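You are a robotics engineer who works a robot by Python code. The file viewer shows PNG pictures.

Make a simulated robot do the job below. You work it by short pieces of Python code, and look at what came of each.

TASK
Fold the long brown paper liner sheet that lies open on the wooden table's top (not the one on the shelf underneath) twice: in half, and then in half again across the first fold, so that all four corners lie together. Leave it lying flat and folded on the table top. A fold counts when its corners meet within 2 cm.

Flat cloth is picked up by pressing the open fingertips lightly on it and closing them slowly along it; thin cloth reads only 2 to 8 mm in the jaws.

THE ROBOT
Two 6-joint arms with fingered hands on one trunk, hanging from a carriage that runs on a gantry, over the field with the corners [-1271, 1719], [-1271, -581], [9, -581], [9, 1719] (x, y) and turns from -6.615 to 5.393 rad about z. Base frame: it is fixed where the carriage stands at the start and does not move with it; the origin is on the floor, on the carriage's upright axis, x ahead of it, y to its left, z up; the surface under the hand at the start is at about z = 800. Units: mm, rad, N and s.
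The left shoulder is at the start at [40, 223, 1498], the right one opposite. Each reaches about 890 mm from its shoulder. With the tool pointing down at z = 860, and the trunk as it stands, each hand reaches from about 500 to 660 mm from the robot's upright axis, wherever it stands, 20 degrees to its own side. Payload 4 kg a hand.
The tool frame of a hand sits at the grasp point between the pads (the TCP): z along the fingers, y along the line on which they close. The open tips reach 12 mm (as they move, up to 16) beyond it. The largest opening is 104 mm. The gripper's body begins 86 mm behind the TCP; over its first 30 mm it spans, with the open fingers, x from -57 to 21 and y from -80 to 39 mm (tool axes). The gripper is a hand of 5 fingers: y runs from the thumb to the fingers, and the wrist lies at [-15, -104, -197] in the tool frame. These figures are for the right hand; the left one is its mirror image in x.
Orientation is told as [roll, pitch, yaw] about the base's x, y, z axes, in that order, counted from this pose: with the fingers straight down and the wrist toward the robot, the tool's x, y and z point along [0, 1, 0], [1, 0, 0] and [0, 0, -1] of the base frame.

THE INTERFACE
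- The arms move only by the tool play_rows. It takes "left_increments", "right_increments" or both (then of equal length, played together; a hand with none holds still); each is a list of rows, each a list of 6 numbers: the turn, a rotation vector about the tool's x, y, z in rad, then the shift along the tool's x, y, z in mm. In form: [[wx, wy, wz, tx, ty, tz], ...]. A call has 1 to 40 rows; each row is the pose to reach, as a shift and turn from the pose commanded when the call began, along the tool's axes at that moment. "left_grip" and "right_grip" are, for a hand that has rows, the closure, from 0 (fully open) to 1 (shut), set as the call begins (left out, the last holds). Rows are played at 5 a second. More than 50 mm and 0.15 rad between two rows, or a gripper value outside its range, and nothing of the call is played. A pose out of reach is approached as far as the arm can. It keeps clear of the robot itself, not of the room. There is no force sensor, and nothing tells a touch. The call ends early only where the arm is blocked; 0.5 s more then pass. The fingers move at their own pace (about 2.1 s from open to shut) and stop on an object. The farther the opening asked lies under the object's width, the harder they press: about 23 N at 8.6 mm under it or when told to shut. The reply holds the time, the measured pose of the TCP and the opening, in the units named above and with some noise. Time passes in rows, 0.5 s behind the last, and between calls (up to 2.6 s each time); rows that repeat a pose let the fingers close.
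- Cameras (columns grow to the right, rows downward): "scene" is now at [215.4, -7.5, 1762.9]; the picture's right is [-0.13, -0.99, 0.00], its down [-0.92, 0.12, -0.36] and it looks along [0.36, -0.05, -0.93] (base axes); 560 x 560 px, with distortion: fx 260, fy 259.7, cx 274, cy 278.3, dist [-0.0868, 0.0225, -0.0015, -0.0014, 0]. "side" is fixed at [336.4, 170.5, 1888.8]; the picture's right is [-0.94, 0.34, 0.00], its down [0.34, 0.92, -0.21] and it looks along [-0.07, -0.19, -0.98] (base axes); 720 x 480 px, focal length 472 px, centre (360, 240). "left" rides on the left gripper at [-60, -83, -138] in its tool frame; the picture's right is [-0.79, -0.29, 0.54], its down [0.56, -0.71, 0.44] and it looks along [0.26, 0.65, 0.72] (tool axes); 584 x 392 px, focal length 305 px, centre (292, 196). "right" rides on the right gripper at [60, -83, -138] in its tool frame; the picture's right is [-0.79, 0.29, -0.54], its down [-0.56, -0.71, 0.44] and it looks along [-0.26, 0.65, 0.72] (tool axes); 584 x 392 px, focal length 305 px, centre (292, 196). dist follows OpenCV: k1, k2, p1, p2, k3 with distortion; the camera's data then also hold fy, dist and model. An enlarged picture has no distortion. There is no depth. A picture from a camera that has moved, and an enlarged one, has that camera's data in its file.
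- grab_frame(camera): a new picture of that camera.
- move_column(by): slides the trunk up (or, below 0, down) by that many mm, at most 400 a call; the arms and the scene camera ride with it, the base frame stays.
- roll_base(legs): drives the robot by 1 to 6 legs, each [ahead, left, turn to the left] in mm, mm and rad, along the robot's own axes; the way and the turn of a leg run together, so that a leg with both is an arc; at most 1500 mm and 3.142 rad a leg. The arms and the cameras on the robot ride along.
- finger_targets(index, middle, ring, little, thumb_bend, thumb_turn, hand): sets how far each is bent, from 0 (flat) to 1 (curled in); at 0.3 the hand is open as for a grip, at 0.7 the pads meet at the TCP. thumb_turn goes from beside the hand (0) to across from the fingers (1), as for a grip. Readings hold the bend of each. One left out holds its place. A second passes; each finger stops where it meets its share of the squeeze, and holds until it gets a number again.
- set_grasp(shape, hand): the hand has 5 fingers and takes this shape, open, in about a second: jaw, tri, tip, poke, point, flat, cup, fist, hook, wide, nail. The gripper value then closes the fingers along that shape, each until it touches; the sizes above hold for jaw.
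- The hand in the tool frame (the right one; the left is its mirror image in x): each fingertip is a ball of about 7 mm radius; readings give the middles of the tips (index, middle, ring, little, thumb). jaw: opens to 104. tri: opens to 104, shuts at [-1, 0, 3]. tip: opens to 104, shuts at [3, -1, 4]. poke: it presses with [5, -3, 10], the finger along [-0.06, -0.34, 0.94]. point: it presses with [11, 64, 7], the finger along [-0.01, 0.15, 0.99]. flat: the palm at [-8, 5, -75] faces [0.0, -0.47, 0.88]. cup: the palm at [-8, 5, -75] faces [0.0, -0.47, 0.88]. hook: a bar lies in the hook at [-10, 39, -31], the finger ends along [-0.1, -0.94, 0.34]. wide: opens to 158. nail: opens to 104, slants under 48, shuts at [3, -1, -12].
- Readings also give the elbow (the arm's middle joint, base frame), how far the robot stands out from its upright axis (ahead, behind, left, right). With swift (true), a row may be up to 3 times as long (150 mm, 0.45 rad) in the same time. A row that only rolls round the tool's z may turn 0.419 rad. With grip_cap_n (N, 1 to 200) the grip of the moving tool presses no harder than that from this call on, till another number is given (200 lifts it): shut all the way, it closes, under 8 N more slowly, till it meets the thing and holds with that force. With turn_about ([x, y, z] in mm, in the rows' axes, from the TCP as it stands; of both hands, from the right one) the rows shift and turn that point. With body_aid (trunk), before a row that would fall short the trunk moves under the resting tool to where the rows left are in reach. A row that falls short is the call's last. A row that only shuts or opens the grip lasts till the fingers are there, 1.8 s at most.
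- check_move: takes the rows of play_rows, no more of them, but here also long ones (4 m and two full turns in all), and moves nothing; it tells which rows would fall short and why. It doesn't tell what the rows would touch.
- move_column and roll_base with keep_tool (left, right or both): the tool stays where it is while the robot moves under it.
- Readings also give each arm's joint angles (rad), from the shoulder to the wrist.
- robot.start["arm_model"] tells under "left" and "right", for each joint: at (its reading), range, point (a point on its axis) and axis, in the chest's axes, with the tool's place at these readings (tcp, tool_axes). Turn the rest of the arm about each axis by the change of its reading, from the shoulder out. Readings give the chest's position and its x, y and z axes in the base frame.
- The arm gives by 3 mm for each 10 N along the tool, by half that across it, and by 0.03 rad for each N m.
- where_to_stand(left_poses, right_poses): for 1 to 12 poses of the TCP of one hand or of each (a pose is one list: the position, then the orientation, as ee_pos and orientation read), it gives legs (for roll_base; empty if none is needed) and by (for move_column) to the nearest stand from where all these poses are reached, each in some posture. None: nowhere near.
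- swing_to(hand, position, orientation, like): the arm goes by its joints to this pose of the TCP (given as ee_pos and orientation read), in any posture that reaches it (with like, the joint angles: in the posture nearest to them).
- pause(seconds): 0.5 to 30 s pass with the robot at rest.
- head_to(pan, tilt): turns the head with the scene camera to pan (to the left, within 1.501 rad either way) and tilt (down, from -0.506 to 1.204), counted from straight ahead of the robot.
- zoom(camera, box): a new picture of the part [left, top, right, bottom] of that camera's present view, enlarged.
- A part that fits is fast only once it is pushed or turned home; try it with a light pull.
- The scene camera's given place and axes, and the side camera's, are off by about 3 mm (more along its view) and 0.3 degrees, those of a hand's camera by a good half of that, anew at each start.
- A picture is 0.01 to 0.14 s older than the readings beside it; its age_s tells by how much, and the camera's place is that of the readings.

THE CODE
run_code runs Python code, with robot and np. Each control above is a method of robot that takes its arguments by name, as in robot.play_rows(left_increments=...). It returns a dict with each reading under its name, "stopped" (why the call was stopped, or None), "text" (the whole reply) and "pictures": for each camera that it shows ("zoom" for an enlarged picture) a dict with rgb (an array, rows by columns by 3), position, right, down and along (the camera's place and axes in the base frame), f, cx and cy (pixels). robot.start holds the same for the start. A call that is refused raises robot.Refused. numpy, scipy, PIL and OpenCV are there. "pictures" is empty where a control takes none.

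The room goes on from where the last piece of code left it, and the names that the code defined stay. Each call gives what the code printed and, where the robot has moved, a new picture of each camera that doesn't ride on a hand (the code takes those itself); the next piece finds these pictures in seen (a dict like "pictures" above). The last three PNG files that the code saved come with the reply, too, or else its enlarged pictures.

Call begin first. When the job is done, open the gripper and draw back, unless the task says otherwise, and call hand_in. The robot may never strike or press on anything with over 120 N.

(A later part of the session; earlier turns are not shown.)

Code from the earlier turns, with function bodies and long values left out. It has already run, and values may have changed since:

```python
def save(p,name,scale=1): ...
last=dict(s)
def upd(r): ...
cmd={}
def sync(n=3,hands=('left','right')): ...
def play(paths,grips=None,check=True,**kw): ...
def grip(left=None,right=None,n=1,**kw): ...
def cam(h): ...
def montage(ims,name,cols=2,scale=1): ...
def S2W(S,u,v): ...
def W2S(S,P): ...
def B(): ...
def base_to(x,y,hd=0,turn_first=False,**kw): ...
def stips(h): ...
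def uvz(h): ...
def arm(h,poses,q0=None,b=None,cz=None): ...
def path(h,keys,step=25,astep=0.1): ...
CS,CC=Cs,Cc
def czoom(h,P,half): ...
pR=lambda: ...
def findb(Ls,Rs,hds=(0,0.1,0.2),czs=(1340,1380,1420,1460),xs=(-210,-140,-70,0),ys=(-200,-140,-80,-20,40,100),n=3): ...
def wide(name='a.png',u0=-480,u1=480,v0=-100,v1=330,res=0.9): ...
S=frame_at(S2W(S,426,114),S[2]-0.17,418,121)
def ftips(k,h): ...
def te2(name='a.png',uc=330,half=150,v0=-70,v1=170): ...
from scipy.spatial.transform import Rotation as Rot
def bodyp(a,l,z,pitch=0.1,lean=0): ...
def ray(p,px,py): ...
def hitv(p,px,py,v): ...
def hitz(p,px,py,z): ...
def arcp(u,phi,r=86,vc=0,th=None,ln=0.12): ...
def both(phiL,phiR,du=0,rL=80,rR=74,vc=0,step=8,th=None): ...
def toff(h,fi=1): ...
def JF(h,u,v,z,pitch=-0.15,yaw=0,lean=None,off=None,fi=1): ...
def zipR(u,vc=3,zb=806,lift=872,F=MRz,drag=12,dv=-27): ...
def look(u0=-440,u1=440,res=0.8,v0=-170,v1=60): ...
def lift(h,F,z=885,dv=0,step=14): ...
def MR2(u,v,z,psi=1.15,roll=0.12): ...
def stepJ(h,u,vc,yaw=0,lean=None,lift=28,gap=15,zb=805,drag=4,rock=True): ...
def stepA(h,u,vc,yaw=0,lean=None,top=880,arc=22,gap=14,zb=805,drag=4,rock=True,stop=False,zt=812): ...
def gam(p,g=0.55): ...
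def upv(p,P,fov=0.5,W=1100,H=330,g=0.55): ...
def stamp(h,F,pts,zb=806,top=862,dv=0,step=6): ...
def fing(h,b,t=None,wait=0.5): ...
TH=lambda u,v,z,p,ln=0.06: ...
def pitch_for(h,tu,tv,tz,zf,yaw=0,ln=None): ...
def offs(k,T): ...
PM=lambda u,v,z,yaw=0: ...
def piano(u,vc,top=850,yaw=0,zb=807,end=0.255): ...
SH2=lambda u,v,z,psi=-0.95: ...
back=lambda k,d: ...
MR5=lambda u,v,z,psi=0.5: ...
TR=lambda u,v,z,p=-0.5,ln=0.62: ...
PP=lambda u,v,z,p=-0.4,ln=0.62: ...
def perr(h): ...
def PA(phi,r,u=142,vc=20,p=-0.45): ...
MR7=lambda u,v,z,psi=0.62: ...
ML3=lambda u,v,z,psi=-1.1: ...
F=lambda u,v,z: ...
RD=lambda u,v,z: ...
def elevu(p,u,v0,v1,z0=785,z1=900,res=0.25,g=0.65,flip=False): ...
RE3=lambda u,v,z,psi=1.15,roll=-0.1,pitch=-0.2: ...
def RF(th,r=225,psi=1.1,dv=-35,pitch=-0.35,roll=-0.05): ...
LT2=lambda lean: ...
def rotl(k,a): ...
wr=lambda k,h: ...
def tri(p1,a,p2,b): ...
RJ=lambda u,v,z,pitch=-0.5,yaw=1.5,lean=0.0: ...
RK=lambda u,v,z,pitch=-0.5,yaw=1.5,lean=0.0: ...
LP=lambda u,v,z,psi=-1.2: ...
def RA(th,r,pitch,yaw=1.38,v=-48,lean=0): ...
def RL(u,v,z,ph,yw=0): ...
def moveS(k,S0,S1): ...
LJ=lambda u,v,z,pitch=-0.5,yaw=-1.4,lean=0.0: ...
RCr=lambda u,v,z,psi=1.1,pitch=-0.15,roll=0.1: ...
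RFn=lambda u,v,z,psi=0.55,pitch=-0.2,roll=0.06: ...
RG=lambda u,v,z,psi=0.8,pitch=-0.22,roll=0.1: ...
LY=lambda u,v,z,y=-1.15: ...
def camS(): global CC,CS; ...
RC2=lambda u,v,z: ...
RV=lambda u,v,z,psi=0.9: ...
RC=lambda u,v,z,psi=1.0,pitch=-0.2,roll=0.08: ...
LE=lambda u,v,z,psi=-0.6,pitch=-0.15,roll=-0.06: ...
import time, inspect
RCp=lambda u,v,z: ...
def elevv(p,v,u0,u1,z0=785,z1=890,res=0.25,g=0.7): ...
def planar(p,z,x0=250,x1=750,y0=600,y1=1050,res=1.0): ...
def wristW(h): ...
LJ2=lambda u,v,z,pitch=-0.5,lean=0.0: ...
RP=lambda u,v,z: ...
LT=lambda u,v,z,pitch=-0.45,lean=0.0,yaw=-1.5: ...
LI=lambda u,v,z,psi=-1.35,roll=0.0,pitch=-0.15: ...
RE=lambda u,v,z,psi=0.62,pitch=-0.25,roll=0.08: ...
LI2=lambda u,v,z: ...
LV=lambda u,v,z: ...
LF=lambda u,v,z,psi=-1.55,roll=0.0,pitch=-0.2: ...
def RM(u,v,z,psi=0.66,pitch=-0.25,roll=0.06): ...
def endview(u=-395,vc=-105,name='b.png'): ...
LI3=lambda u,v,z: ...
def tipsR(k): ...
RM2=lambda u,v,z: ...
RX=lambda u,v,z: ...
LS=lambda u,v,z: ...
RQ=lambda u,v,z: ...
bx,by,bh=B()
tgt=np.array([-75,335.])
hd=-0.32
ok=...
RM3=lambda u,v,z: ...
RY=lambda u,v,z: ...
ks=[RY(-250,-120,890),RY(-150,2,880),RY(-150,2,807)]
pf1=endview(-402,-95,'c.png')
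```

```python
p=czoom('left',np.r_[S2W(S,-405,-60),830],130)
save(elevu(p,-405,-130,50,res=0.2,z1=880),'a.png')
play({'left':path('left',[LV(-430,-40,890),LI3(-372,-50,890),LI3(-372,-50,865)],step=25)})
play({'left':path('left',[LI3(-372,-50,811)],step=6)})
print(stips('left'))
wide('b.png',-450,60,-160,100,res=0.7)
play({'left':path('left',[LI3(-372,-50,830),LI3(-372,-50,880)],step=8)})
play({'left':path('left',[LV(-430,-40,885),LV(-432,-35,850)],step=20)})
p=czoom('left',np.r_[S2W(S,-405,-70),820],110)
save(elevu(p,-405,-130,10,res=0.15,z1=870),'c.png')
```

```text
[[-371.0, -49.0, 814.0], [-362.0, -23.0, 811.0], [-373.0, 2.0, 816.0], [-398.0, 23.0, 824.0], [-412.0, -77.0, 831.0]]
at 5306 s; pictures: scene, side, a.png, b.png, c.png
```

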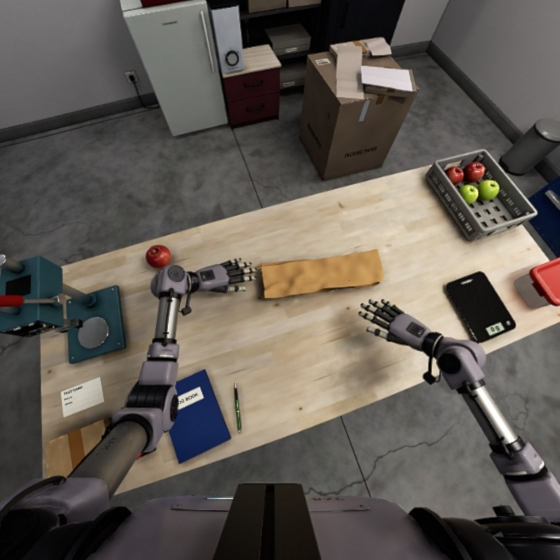

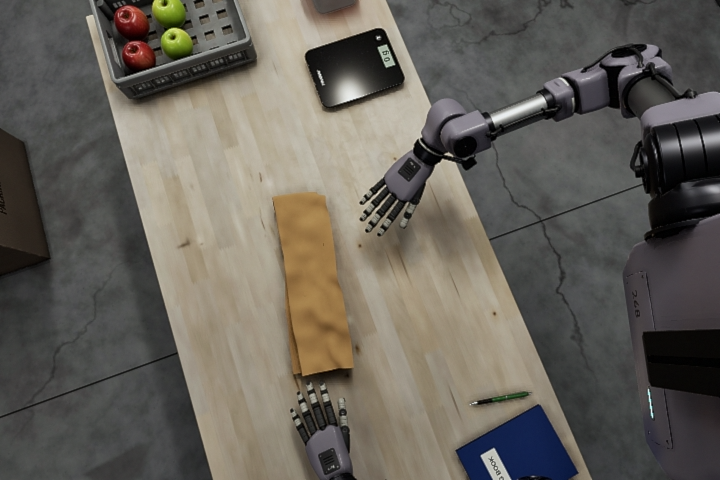

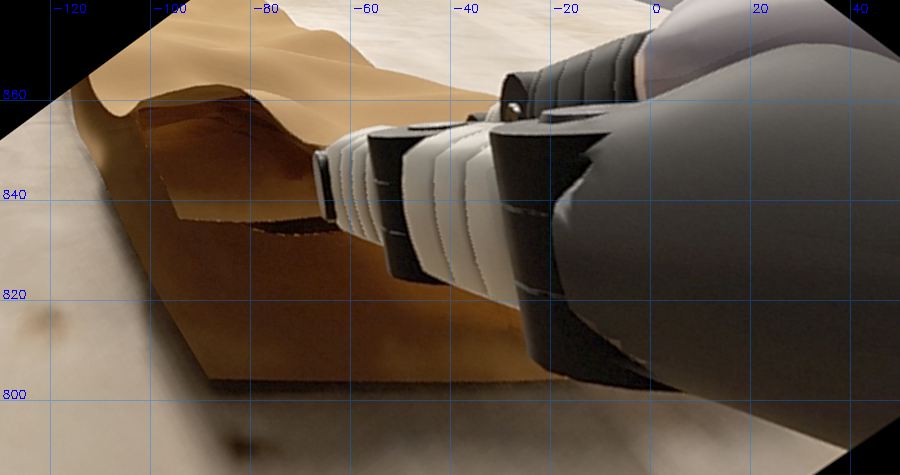

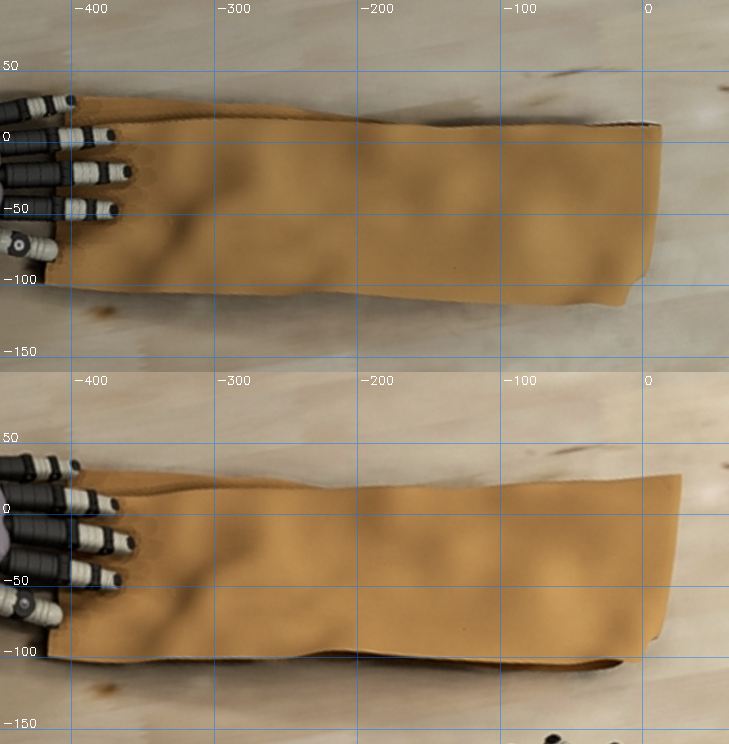

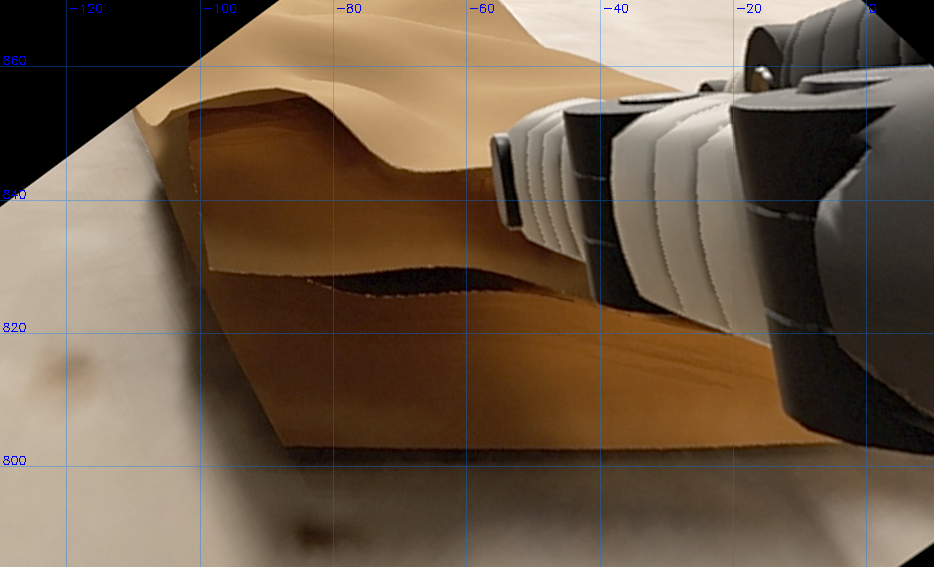

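```python
RZ=lambda u,v,z: RC(u,v,z,1.05,pitch=-0.2,roll=0.03)
ks=[RZ(-142,-66,880),RZ(-142,-66,804)]
print(np.round(arm('right',ks),2)); print(np.round(ftips(ks[1],'right')))
play({'left':path('left',[LV(-430,-40,890),LI3(-370,-55,890),LI3(-370,-55,865)],step=25)})
play({'left':path('left',[LI3(-370,-55,808)],step=6)})
play({'right':path('right',[ks[0],RZ(-142,-66,850)],step=30)})
play({'right':path('right',[RZ(-142,-66,805)],step=5)})
print(stips('left'),stips('right'))
wide('a.png',-450,60,-160,100,res=0.7)
play({'right':path('right',[RZ(-142,-66,830),RZ(-142,-66,870),RY(-130,-190,900)],step=14)})
play({'left':path('left',[LI3(-370,-55,830),LI3(-370,-55,880)],step=8)})
play({'left':path('left',[LV(-430,-40,885),LV(-435,-35,850)],step=20)})
p=czoom('left',np.r_[S2W(S,-405,-85),820],85)
save(elevu(p,-405,-135,-35,res=0.11,z1=860),'c.png')
camS(); wide('b.png',-450,60,-160,100,res=0.55)
```

```text
[[ 0.    0.32  0.58  0.27  0.44  0.    1.32  1.25 -1.43 -1.34]
 [ 0.    0.2   0.67  0.39  0.36  0.    0.92  1.21 -1.34 -1.62]]
[[-145.  -93.  807.]
 [-142.  -66.  804.]
 [-121.  -50.  806.]
 [ -87.  -41.  812.]
 [-119. -136.  822.]]
[[-371.0, -53.0, 811.0], [-361.0, -27.0, 808.0], [-373.0, -4.0, 812.0], [-398.0, 18.0, 821.0], [-411.0, -82.0, 827.0]] [[-145.0, -91.0, 810.0], [-142.0, -63.0, 808.0], [-121.0, -47.0, 810.0], [-88.0, -37.0, 817.0], [-119.0, -134.0, 825.0]]
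at 5322 s; pictures: scene, side, a.png, c.png, b.png
```

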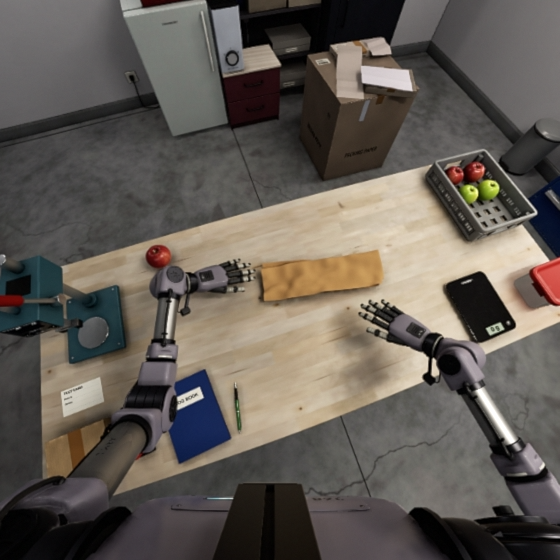

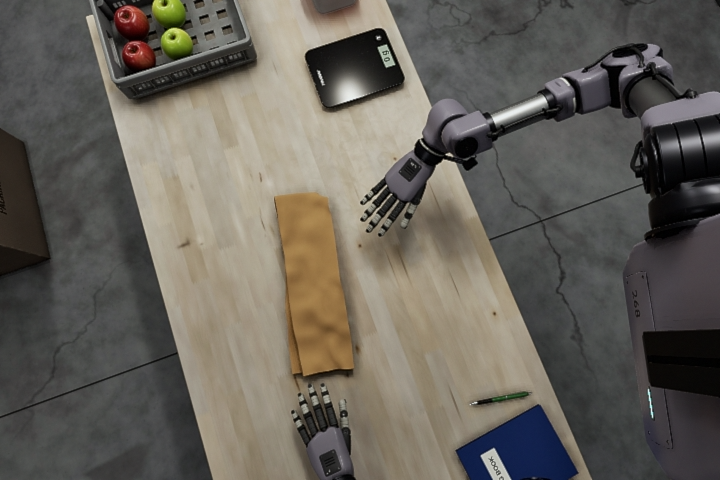

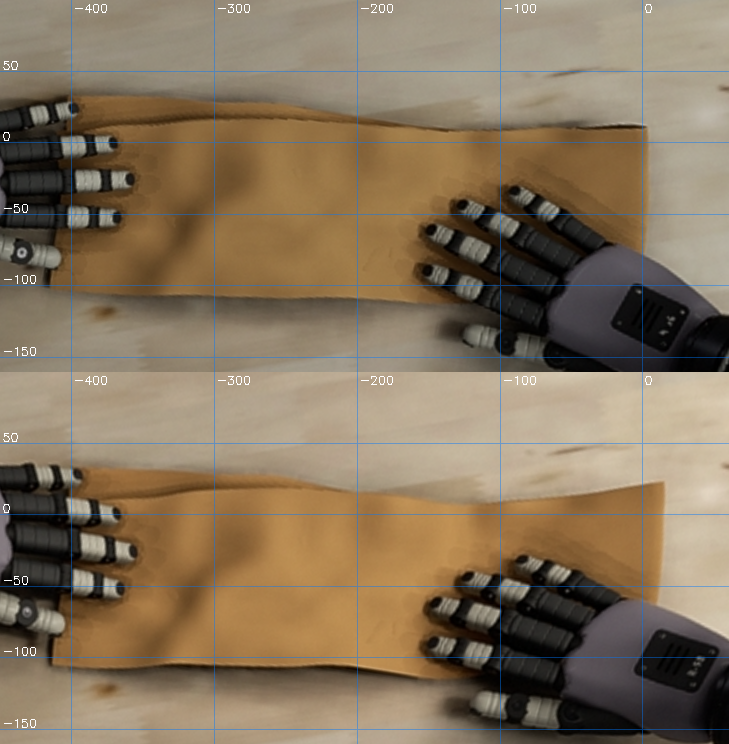

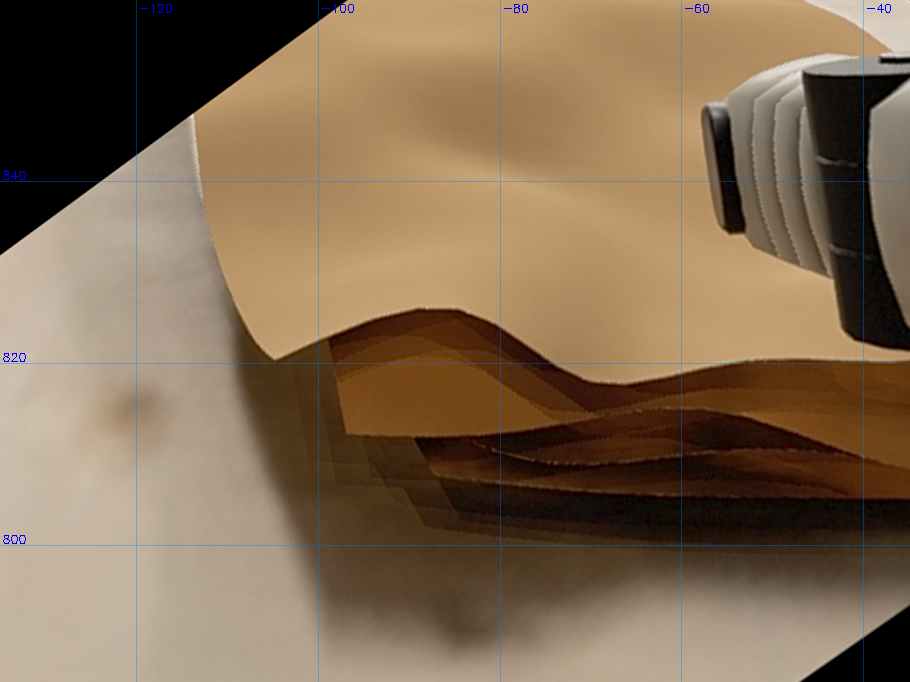

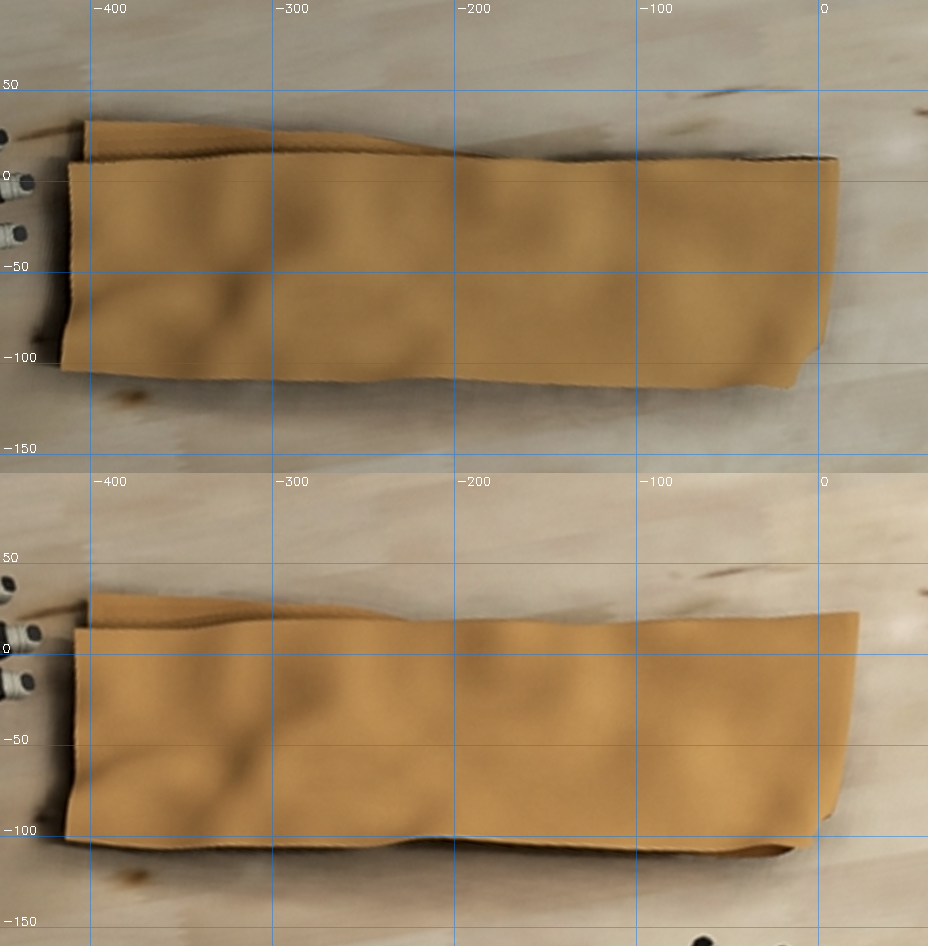

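```python
upd(robot.finger_targets(hand='right',middle=0.21)); upd(robot.pause(seconds=0.5))
oM=toff('right',1)
RM4=lambda u,v,z: RM(u,v,z,psi=0.8,roll=0.1,pitch=-0.3)
LI4=lambda u,v,z: LI(u,v,z,psi=-1.6,roll=0.02)
Ls=[LI4(-396,-60,860),LI4(-396,-60,803),LV(-440,-35,850)]; Rs=[RM4(-402,-112,840),RM4(-402,-105,805),RM4(-400,-88,805)]
Lt=ftips(Ls[1],'left'); Rt=tipsR(Rs[2]); print(np.round(Lt),np.round(Rt),np.round(np.linalg.norm(Rt[:,None]-Lt[None],axis=2).min(),1))
b=findb(Ls,Rs,hds=(-0.55,-0.47,-0.4,-0.32),czs=(1365,),xs=(-130,-100,-70),ys=(360,390,420,450,480),n=5)
```

```text
[[-396.  -60.  803.]
 [-384.  -36.  801.]
 [-393.  -11.  805.]
 [-418.   14.  813.]
 [-439.  -84.  819.]] [[-425.  -94.  838.]
 [-400.  -88.  805.]
 [-392.  -57.  833.]
 [-356.  -57.  837.]
 [-410. -142.  850.]] 25.7
(0.03, -0.55, 1365, -70, 480, [0.0, 0.27, 0.31, -0.09, 1.0, 1035.01, -1.09], [0.0, 0.34, 0.31, -0.09, 1.24, 1031.47, -1.25])
(0.01, -0.47, 1365, -100, 450, [0.0, 0.18, 0.32, -0.08, 0.76, 1049.15, -1.13], [0.0, 0.35, 0.29, -0.11, 1.26, 1030.68, -1.19])
(-0.0, -0.55, 1365, -100, 480, [0.0, 0.19, 0.35, -0.05, 0.8, 1045.93, -1.08], [0.0, 0.3, 0.28, -0.12, 1.1, 1040.49, -1.21])
(0.0, -0.47, 1365, -70, 450, [0.0, 0.26, 0.29, -0.12, 0.97, 1037.18, -1.15], [0.0, 0.38, 0.32, -0.08, 1.38, 1024.52, -1.22])
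(0.0, -0.4, 1365, -100, 420, [0.0, 0.16, 0.3, -0.1, 0.73, 1052.32, -1.18], [0.0, 0.38, 0.28, -0.12, 1.38, 1025.59, -1.16])
at 5323 s; pictures: scene, side
```

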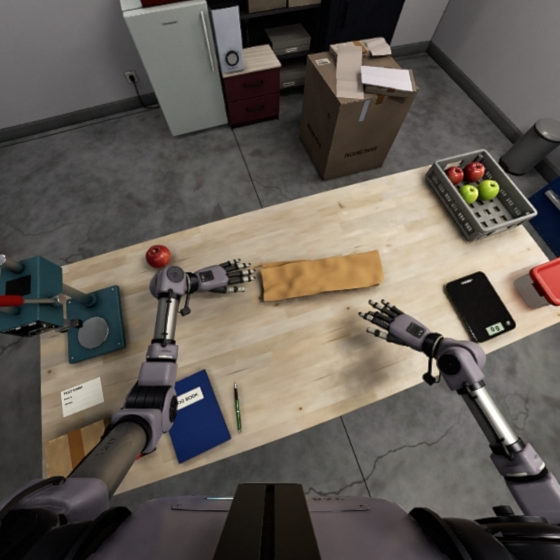

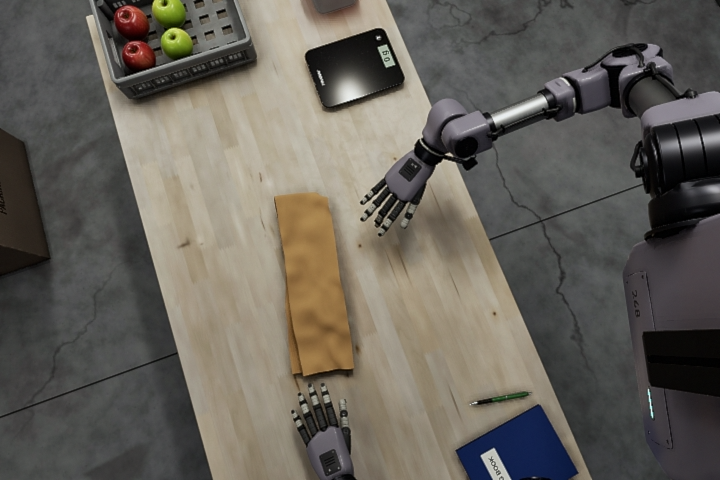

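```python
play({'left':path('left',[LV(-435,-40,890),LI(-340,-70,920,psi=-1.3,pitch=-0.2)],step=35)})
play({'right':path('right',[RM4(-200,-170,900)],step=35)})
bx,by,bh=B(); tgt=np.array([-80,455.]); hd=-0.5; ok=True
for h in ('left','right'):
    w=wristW(h); r=w[:2]-[bx,by]; r2=Rot.from_euler('z',hd-bh).apply([*r,0])[:2]
    print(h,w,'turned',np.round(r2+[bx,by]),'slid',np.round(r2+tgt)); ok&=(r2+tgt)[1]<540
if ok:
    base_to(tgt[0],tgt[1],hd,turn_first=True); print(B(),last['stopped'],uvz('left'),uvz('right'))
    play({'left':path('left',[LI4(-396,-60,890),LI4(-396,-60,840)],step=25)})
    play({'left':path('left',[LI4(-396,-60,803)],step=5)})
    play({'right':path('right',[RM4(-350,-160,865),RM4(-400,-125,840)],step=25)})
    print(stips('left'),stips('right'))
    save(elevu(czoom('left',np.r_[S2W(S,-412,-100),815],75),-412,-140,-60,res=0.12,z1=850),'b.png')
    camS(); te2('c.png',uc=-380,half=70,v0=-150,v1=50)
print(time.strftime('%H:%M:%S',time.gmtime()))
```

```text
Traceback (most recent call last):
  File "code773", line 1, in <module>
    play({'left':path('left',[LV(-435,-40,890),LI(-340,-70,920,psi=-1.3,pitch=-0.2)],step=35)})
    ~~~~^^^^^^^^^^^^^^^^^^^^^^^^^^^^^^^^^^^^^^^^^^^^^^^^^^^^^^^^^^^^^^^^^^^^^^^^^^^^^^^^^^^^^^^
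  File "code9", line 12, in play
    if bad: raise RuntimeError('would fall short: %s'%bad)
            ^^^^^^^^^^^^^^^^^^^^^^^^^^^^^^^^^^^^^^^^^^^^^^
RuntimeError: would fall short: [('left hand would fall short', "row 5 (row 5: the arm would meet the robot's body; short by 11.0 mm and 0.017 rad; another posture of the arm reaches the last pose; with body_aid the robot looks for a place from which the rows are in reach)")]
at 5323 s; pictures: scene, side
```

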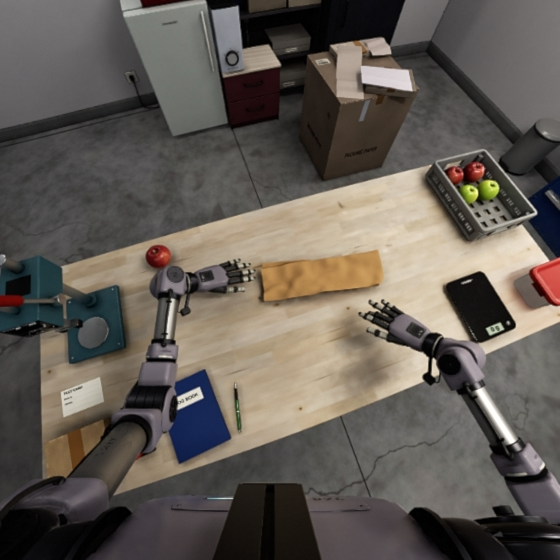

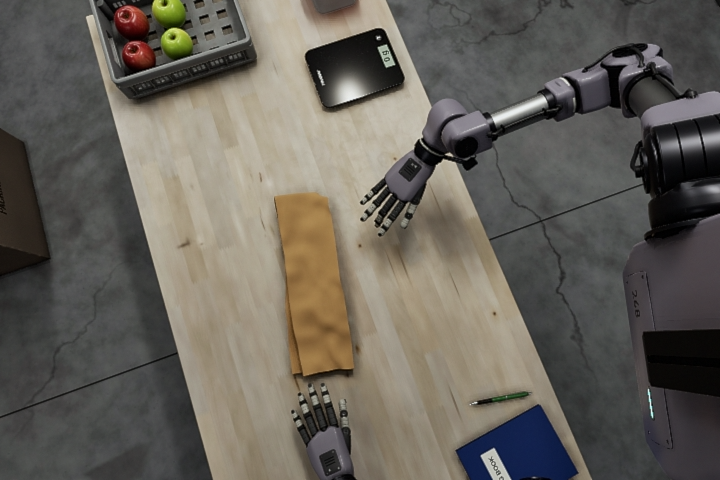

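```python
play({'left':path('left',[LV(-435,-40,890),LI(-385,-50,900,psi=-1.35,pitch=-0.2)],step=35)})
play({'right':path('right',[RM4(-200,-170,900)],step=35)})
bx,by,bh=B(); tgt=np.array([-80,455.]); hd=-0.5; ok=True
for h in ('left','right'):
    w=wristW(h); r=w[:2]-[bx,by]; r2=Rot.from_euler('z',hd-bh).apply([*r,0])[:2]
    print(h,w,'turned',np.round(r2+[bx,by]),'slid',np.round(r2+tgt)); ok&=(r2+tgt)[1]<540
if ok:
    base_to(tgt[0],tgt[1],hd,turn_first=True); print(B(),last['stopped'],uvz('left'),uvz('right'))
    play({'left':path('left',[LI4(-396,-60,890),LI4(-396,-60,840)],step=25)})
    play({'left':path('left',[LI4(-396,-60,803)],step=5)})
    play({'right':path('right',[RM4(-350,-160,865),RM4(-400,-125,840)],step=25)})
    print(stips('left'),stips('right'))
    save(elevu(czoom('left',np.r_[S2W(S,-412,-100),815],75),-412,-140,-60,res=0.12,z1=850),'b.png')
    camS(); te2('c.png',uc=-380,half=70,v0=-150,v1=50)
```

```text
left [ 434.  415. 1029.] turned [441. 323.] slid [434. 447.]
right [  96. -129. 1035.] turned [  11. -152.] slid [  4. -28.]
[-80.3, 451.5, -0.506] None [-499.   -83.3  858.2] [-218.1 -311.1  879.8]
[[-395.0, -61.0, 808.0], [-383.0, -36.0, 807.0], [-393.0, -11.0, 808.0], [-416.0, 13.0, 817.0], [-439.0, -86.0, 824.0]] [[-424.0, -132.0, 872.0], [-399.0, -126.0, 839.0], [-391.0, -94.0, 867.0], [-355.0, -95.0, 871.0], [-409.0, -180.0, 885.0]]
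at 5336 s; pictures: scene, side, b.png, c.png
```

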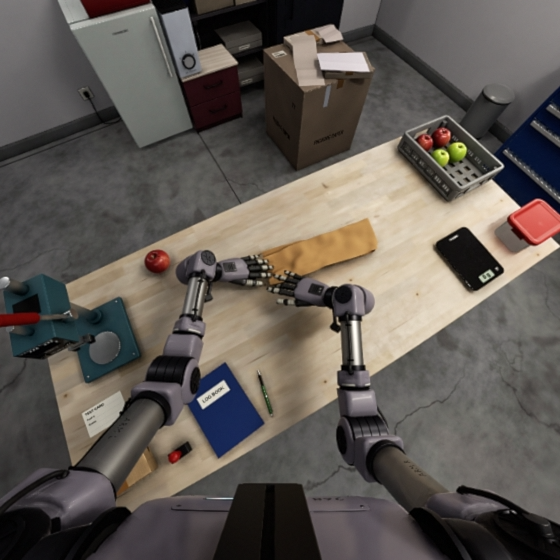

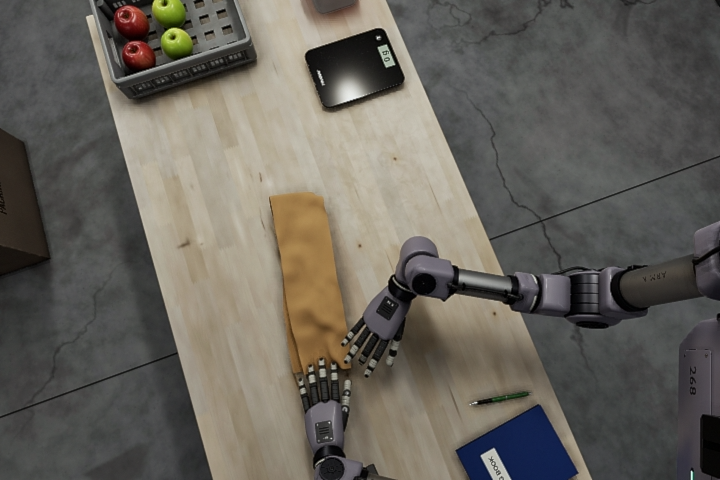

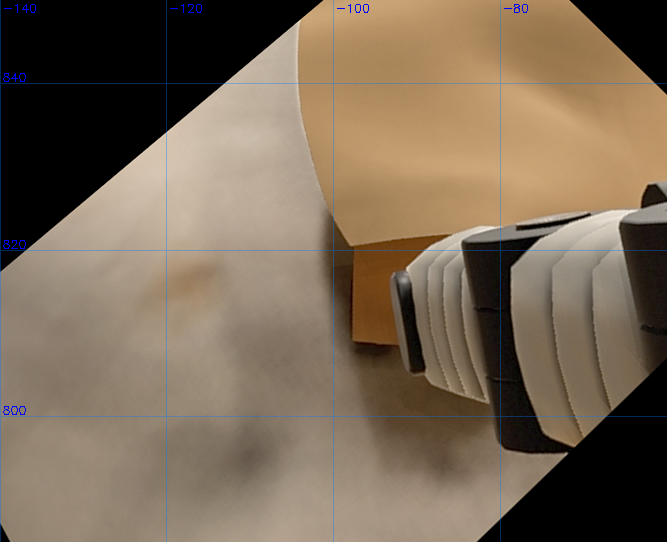

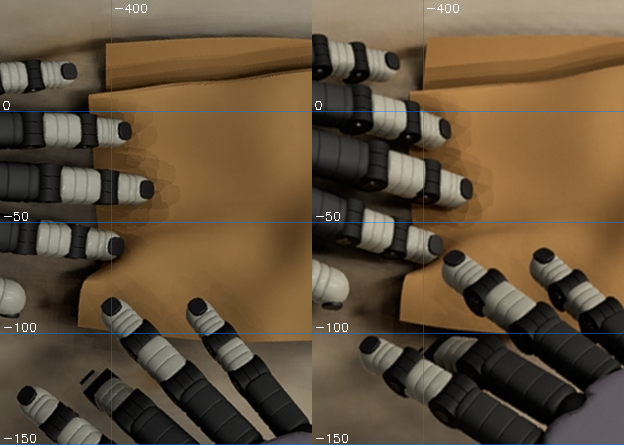

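```python
play({'right':path('right',[RM4(-404,-99,836)],step=8)})
play({'right':path('right',[RM4(-404,-99,820),RM4(-404,-101,805)],step=3)})
a=elevu(czoom('left',np.r_[S2W(S,-412,-95),815],75),-412,-130,-60,res=0.12,z1=845)
play({'right':path('right',[RM4(-403,-87,805)],step=2)})
print(stips('right')[1],stips('left')[0])
b=elevu(czoom('left',np.r_[S2W(S,-412,-95),815],75),-412,-130,-60,res=0.12,z1=845)
montage([a,b],'a.png')
play({'right':path('right',[RM4(-403,-97,811),RM4(-403,-114,825),RM4(-395,-135,850),RM4(-330,-185,885)],step=8)})
play({'left':path('left',[LI4(-396,-60,825),LI4(-396,-60,865)],step=8)})
play({'left':path('left',[LV(-440,-40,875),LV(-440,-30,850)],step=15)})
p=czoom('left',np.r_[S2W(S,-410,-85),815],75)
save(elevu(p,-410,-130,-40,res=0.1,z1=845),'c.png'); print(W2S(S,p['position']),p['position'][2])
camS(); wide('b.png',-450,60,-160,100,res=0.55)
```

```text
[-404.0, -87.0, 806.0] [-397.0, -60.0, 809.0]
(np.float64(-632.674568809557), np.float64(-120.65699309050056)) 905.3
at 5351 s; pictures: scene, side, a.png, c.png, b.png
```

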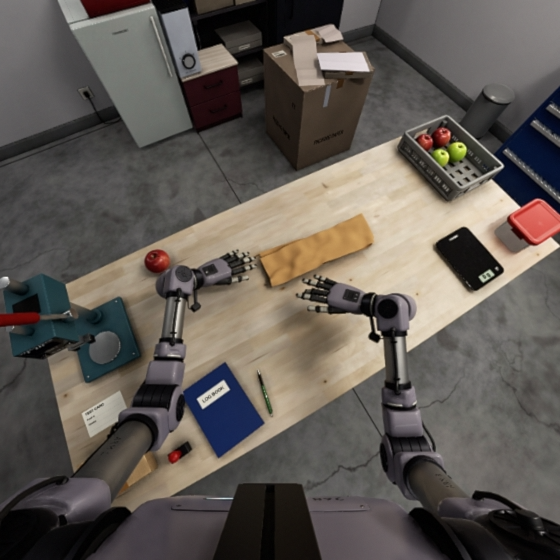

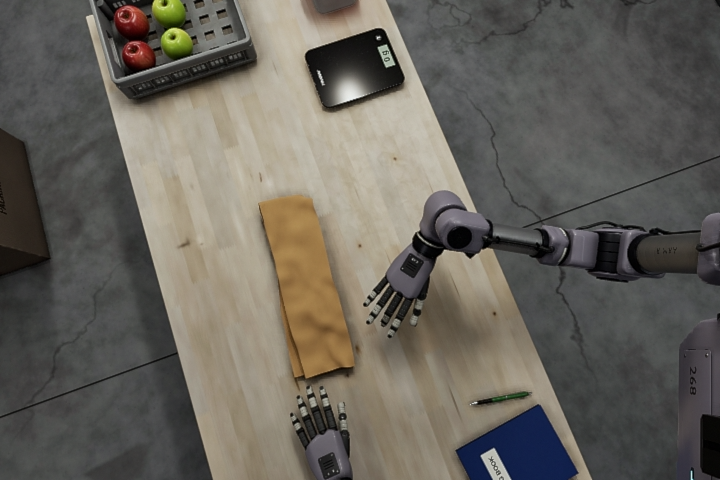

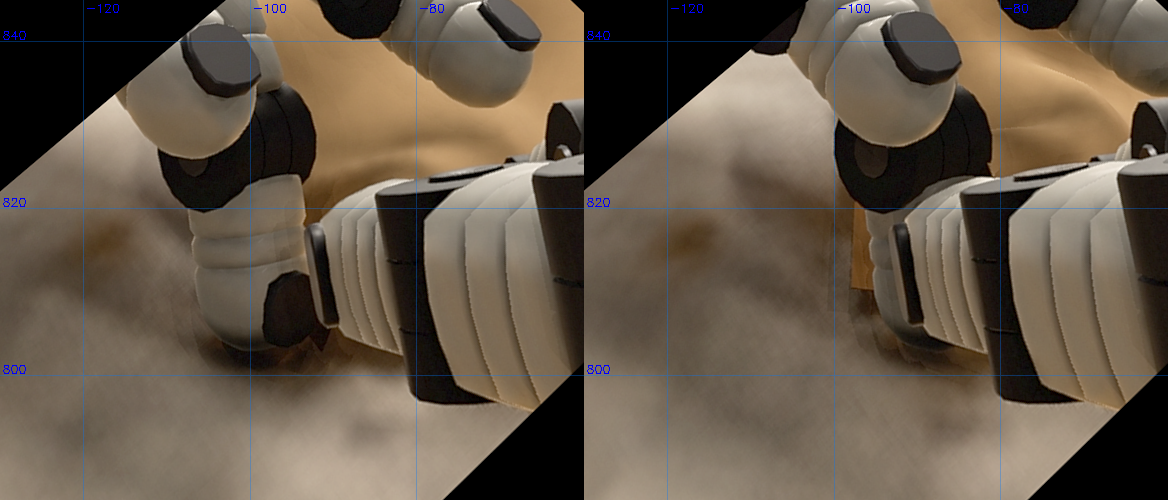

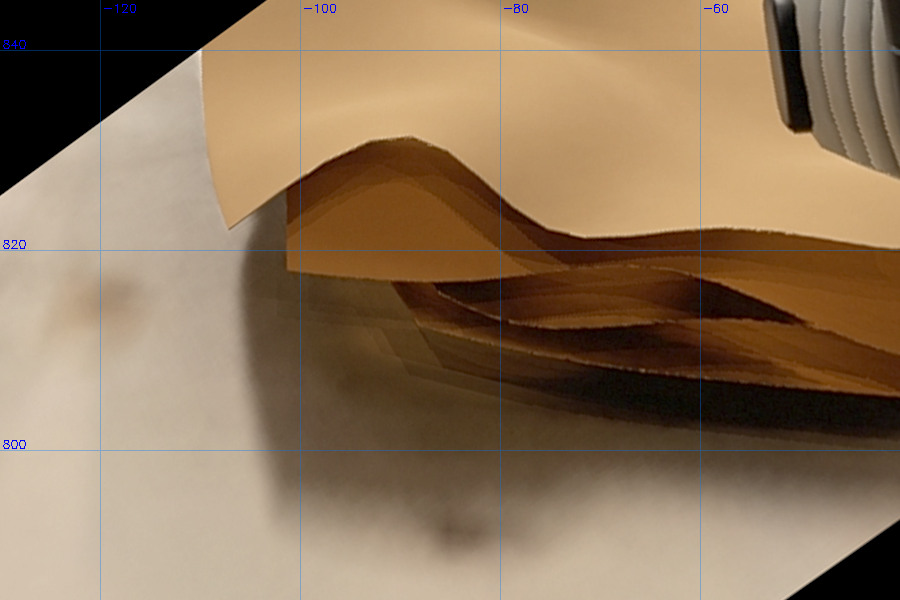

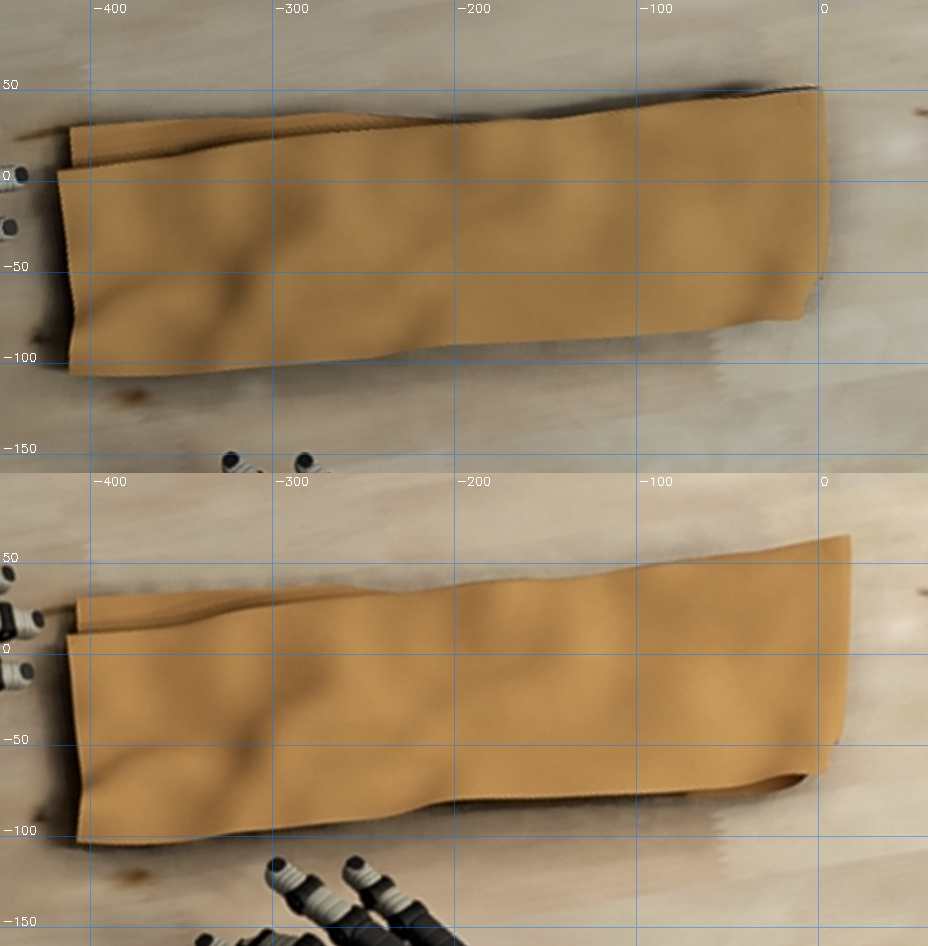

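```python
play({'left':path('left',[LV(-440,-40,875),LI4(-394,-62,870),LI4(-394,-62,840)],step=25)})
play({'left':path('left',[LI4(-394,-62,803)],step=5)})
play({'right':path('right',[RM4(-350,-160,865),RM4(-400,-125,840)],step=25)})
a0=elevu(czoom('left',np.r_[S2W(S,-410,-95),815],75),-410,-130,-60,res=0.15,z1=845)
play({'right':path('right',[RM4(-402,-101,836)],step=8)})
play({'right':path('right',[RM4(-402,-101,820),RM4(-402,-103,805)],step=3)})
play({'right':path('right',[RM4(-402,-88,805)],step=2)})
print(stips('right')[1],stips('left')[0])
a=elevu(czoom('left',np.r_[S2W(S,-410,-95),815],75),-410,-130,-60,res=0.15,z1=845)
montage([a0,a],'a.png')
camS(); te2('c.png',uc=-390,half=50,v0=-130,v1=-30)
```

```text
[-403.0, -86.0, 809.0] [-395.0, -63.0, 811.0]
at 5363 s; pictures: scene, side, a.png, c.png
```

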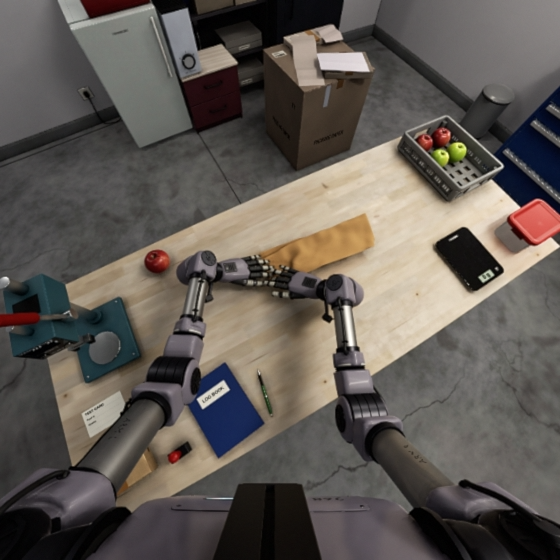

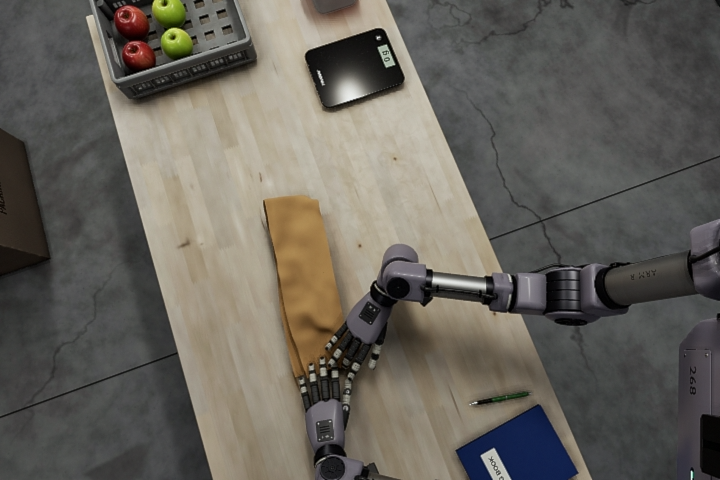

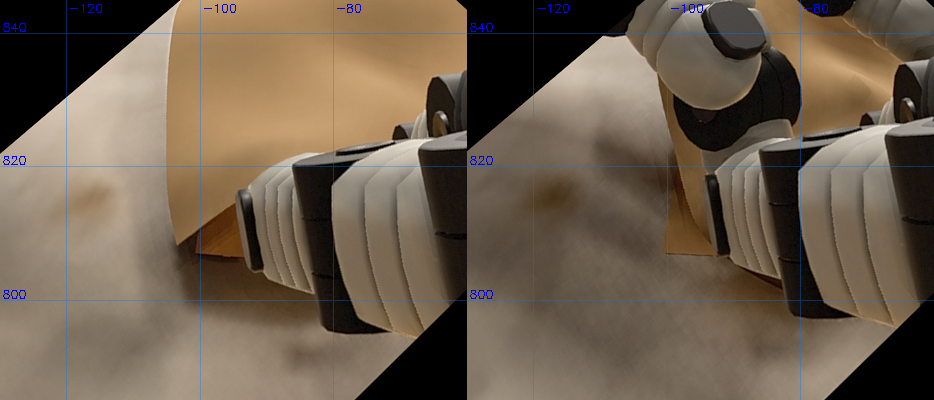

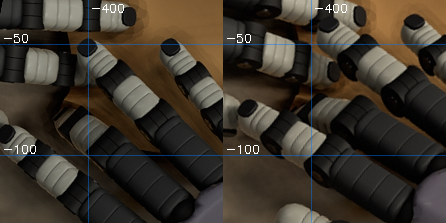

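```python
play({'right':path('right',[RM4(-402,-85,806)],step=1.5)})
print(stips('right')[1],stips('left')[0])
def release_measure(u=-410,vc=-85):
    play({'right':path('right',[RM4(-402,-92,813),RM4(-402,-114,828),RM4(-395,-135,850),RM4(-330,-185,885)],step=8)})
    c=ftips(cmd['left'],'left')[0]
    play({'left':path('left',[LI4(c[0],c[1],825),LI4(c[0],c[1],865)],step=8)})
    play({'left':path('left',[LV(-440,-40,875),LV(-440,-30,850)],step=15)})
    p=czoom('left',np.r_[S2W(S,u,vc),815],75)
    save(elevu(p,u,vc-45,vc+45,res=0.1,z1=845),'c.png'); print(W2S(S,p['position']),p['position'][2])
    camS(); wide('b.png',-450,60,-160,100,res=0.55); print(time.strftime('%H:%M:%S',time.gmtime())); return p
pL1=release_measure()
```

```text
[-403.0, -85.0, 809.0] [-395.0, -63.0, 810.0]
(np.float64(-631.7049374350711), np.float64(-122.82720390920284)) 905.7
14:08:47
at 5373 s; pictures: scene, side, c.png, b.png
```

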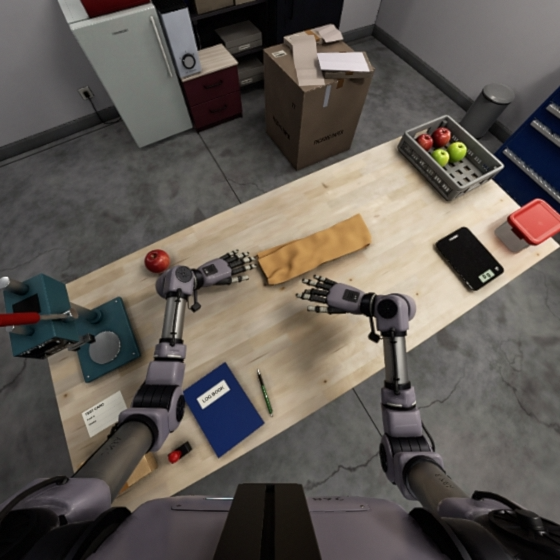

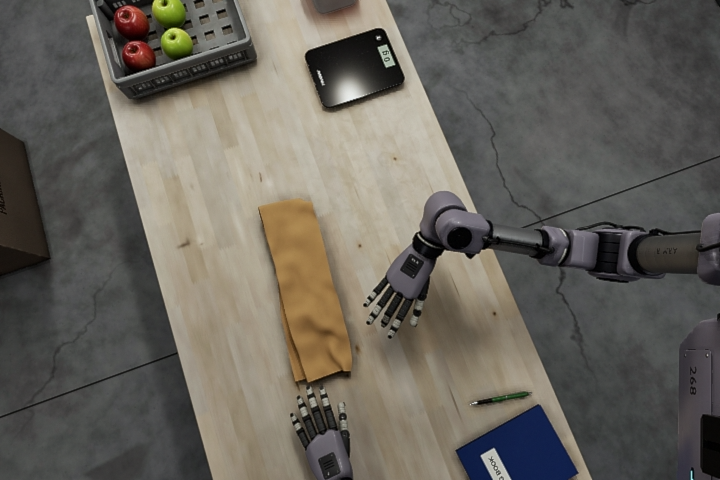

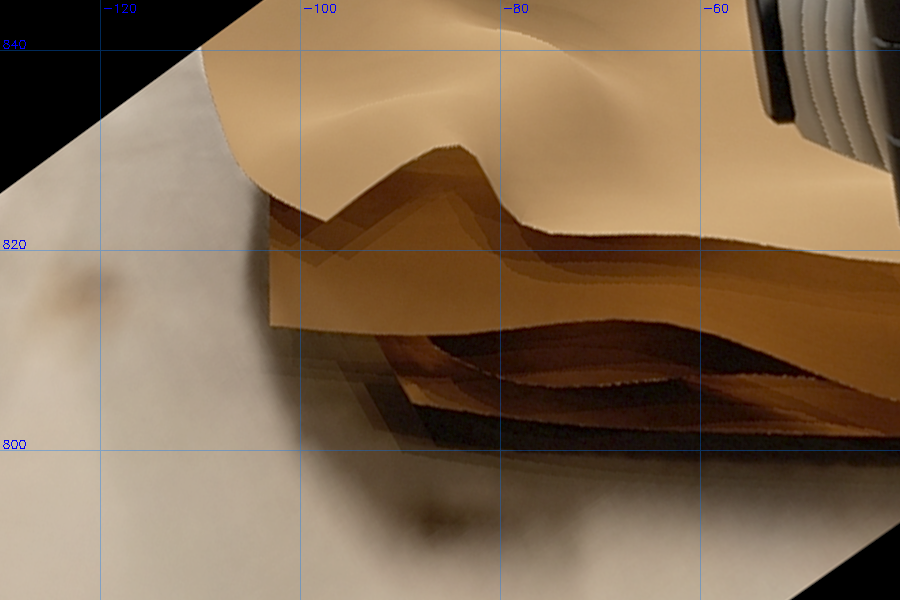

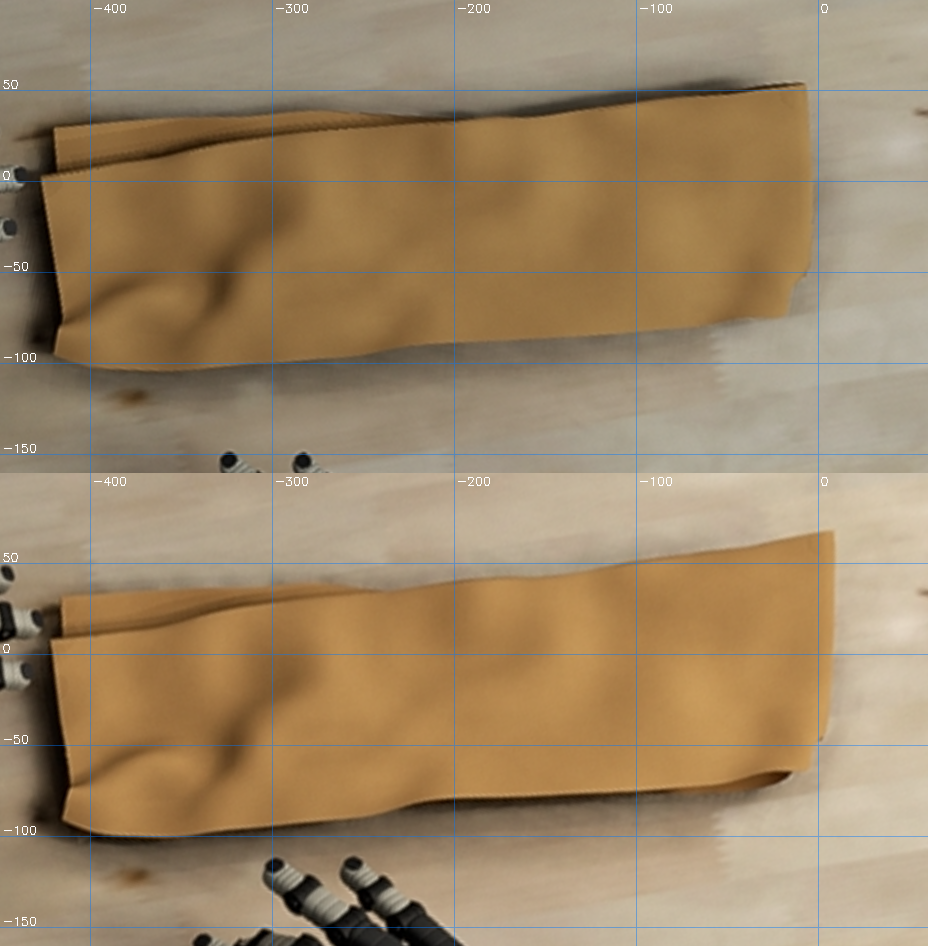

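```python
play({'left':path('left',[LV(-440,-35,875),LI4(-404,-34,870),LI4(-404,-34,840)],step=25)})
play({'left':path('left',[LI4(-404,-34,803)],step=5)})
play({'right':path('right',[RM4(-350,-160,865),RM4(-408,-125,842)],step=25)})
print(stips('left'))
save(elevu(czoom('left',np.r_[S2W(S,-417,-85),815],75),-417,-125,-45,res=0.11,z1=850),'a.png')
camS(); te2('c.png',uc=-390,half=60,v0=-130,v1=40)
```

```text
[[-406.0, -33.0, 810.0], [-393.0, -11.0, 808.0], [-403.0, 17.0, 811.0], [-425.0, 40.0, 819.0], [-449.0, -59.0, 825.0]]
at 5379 s; pictures: scene, side, a.png, c.png
```

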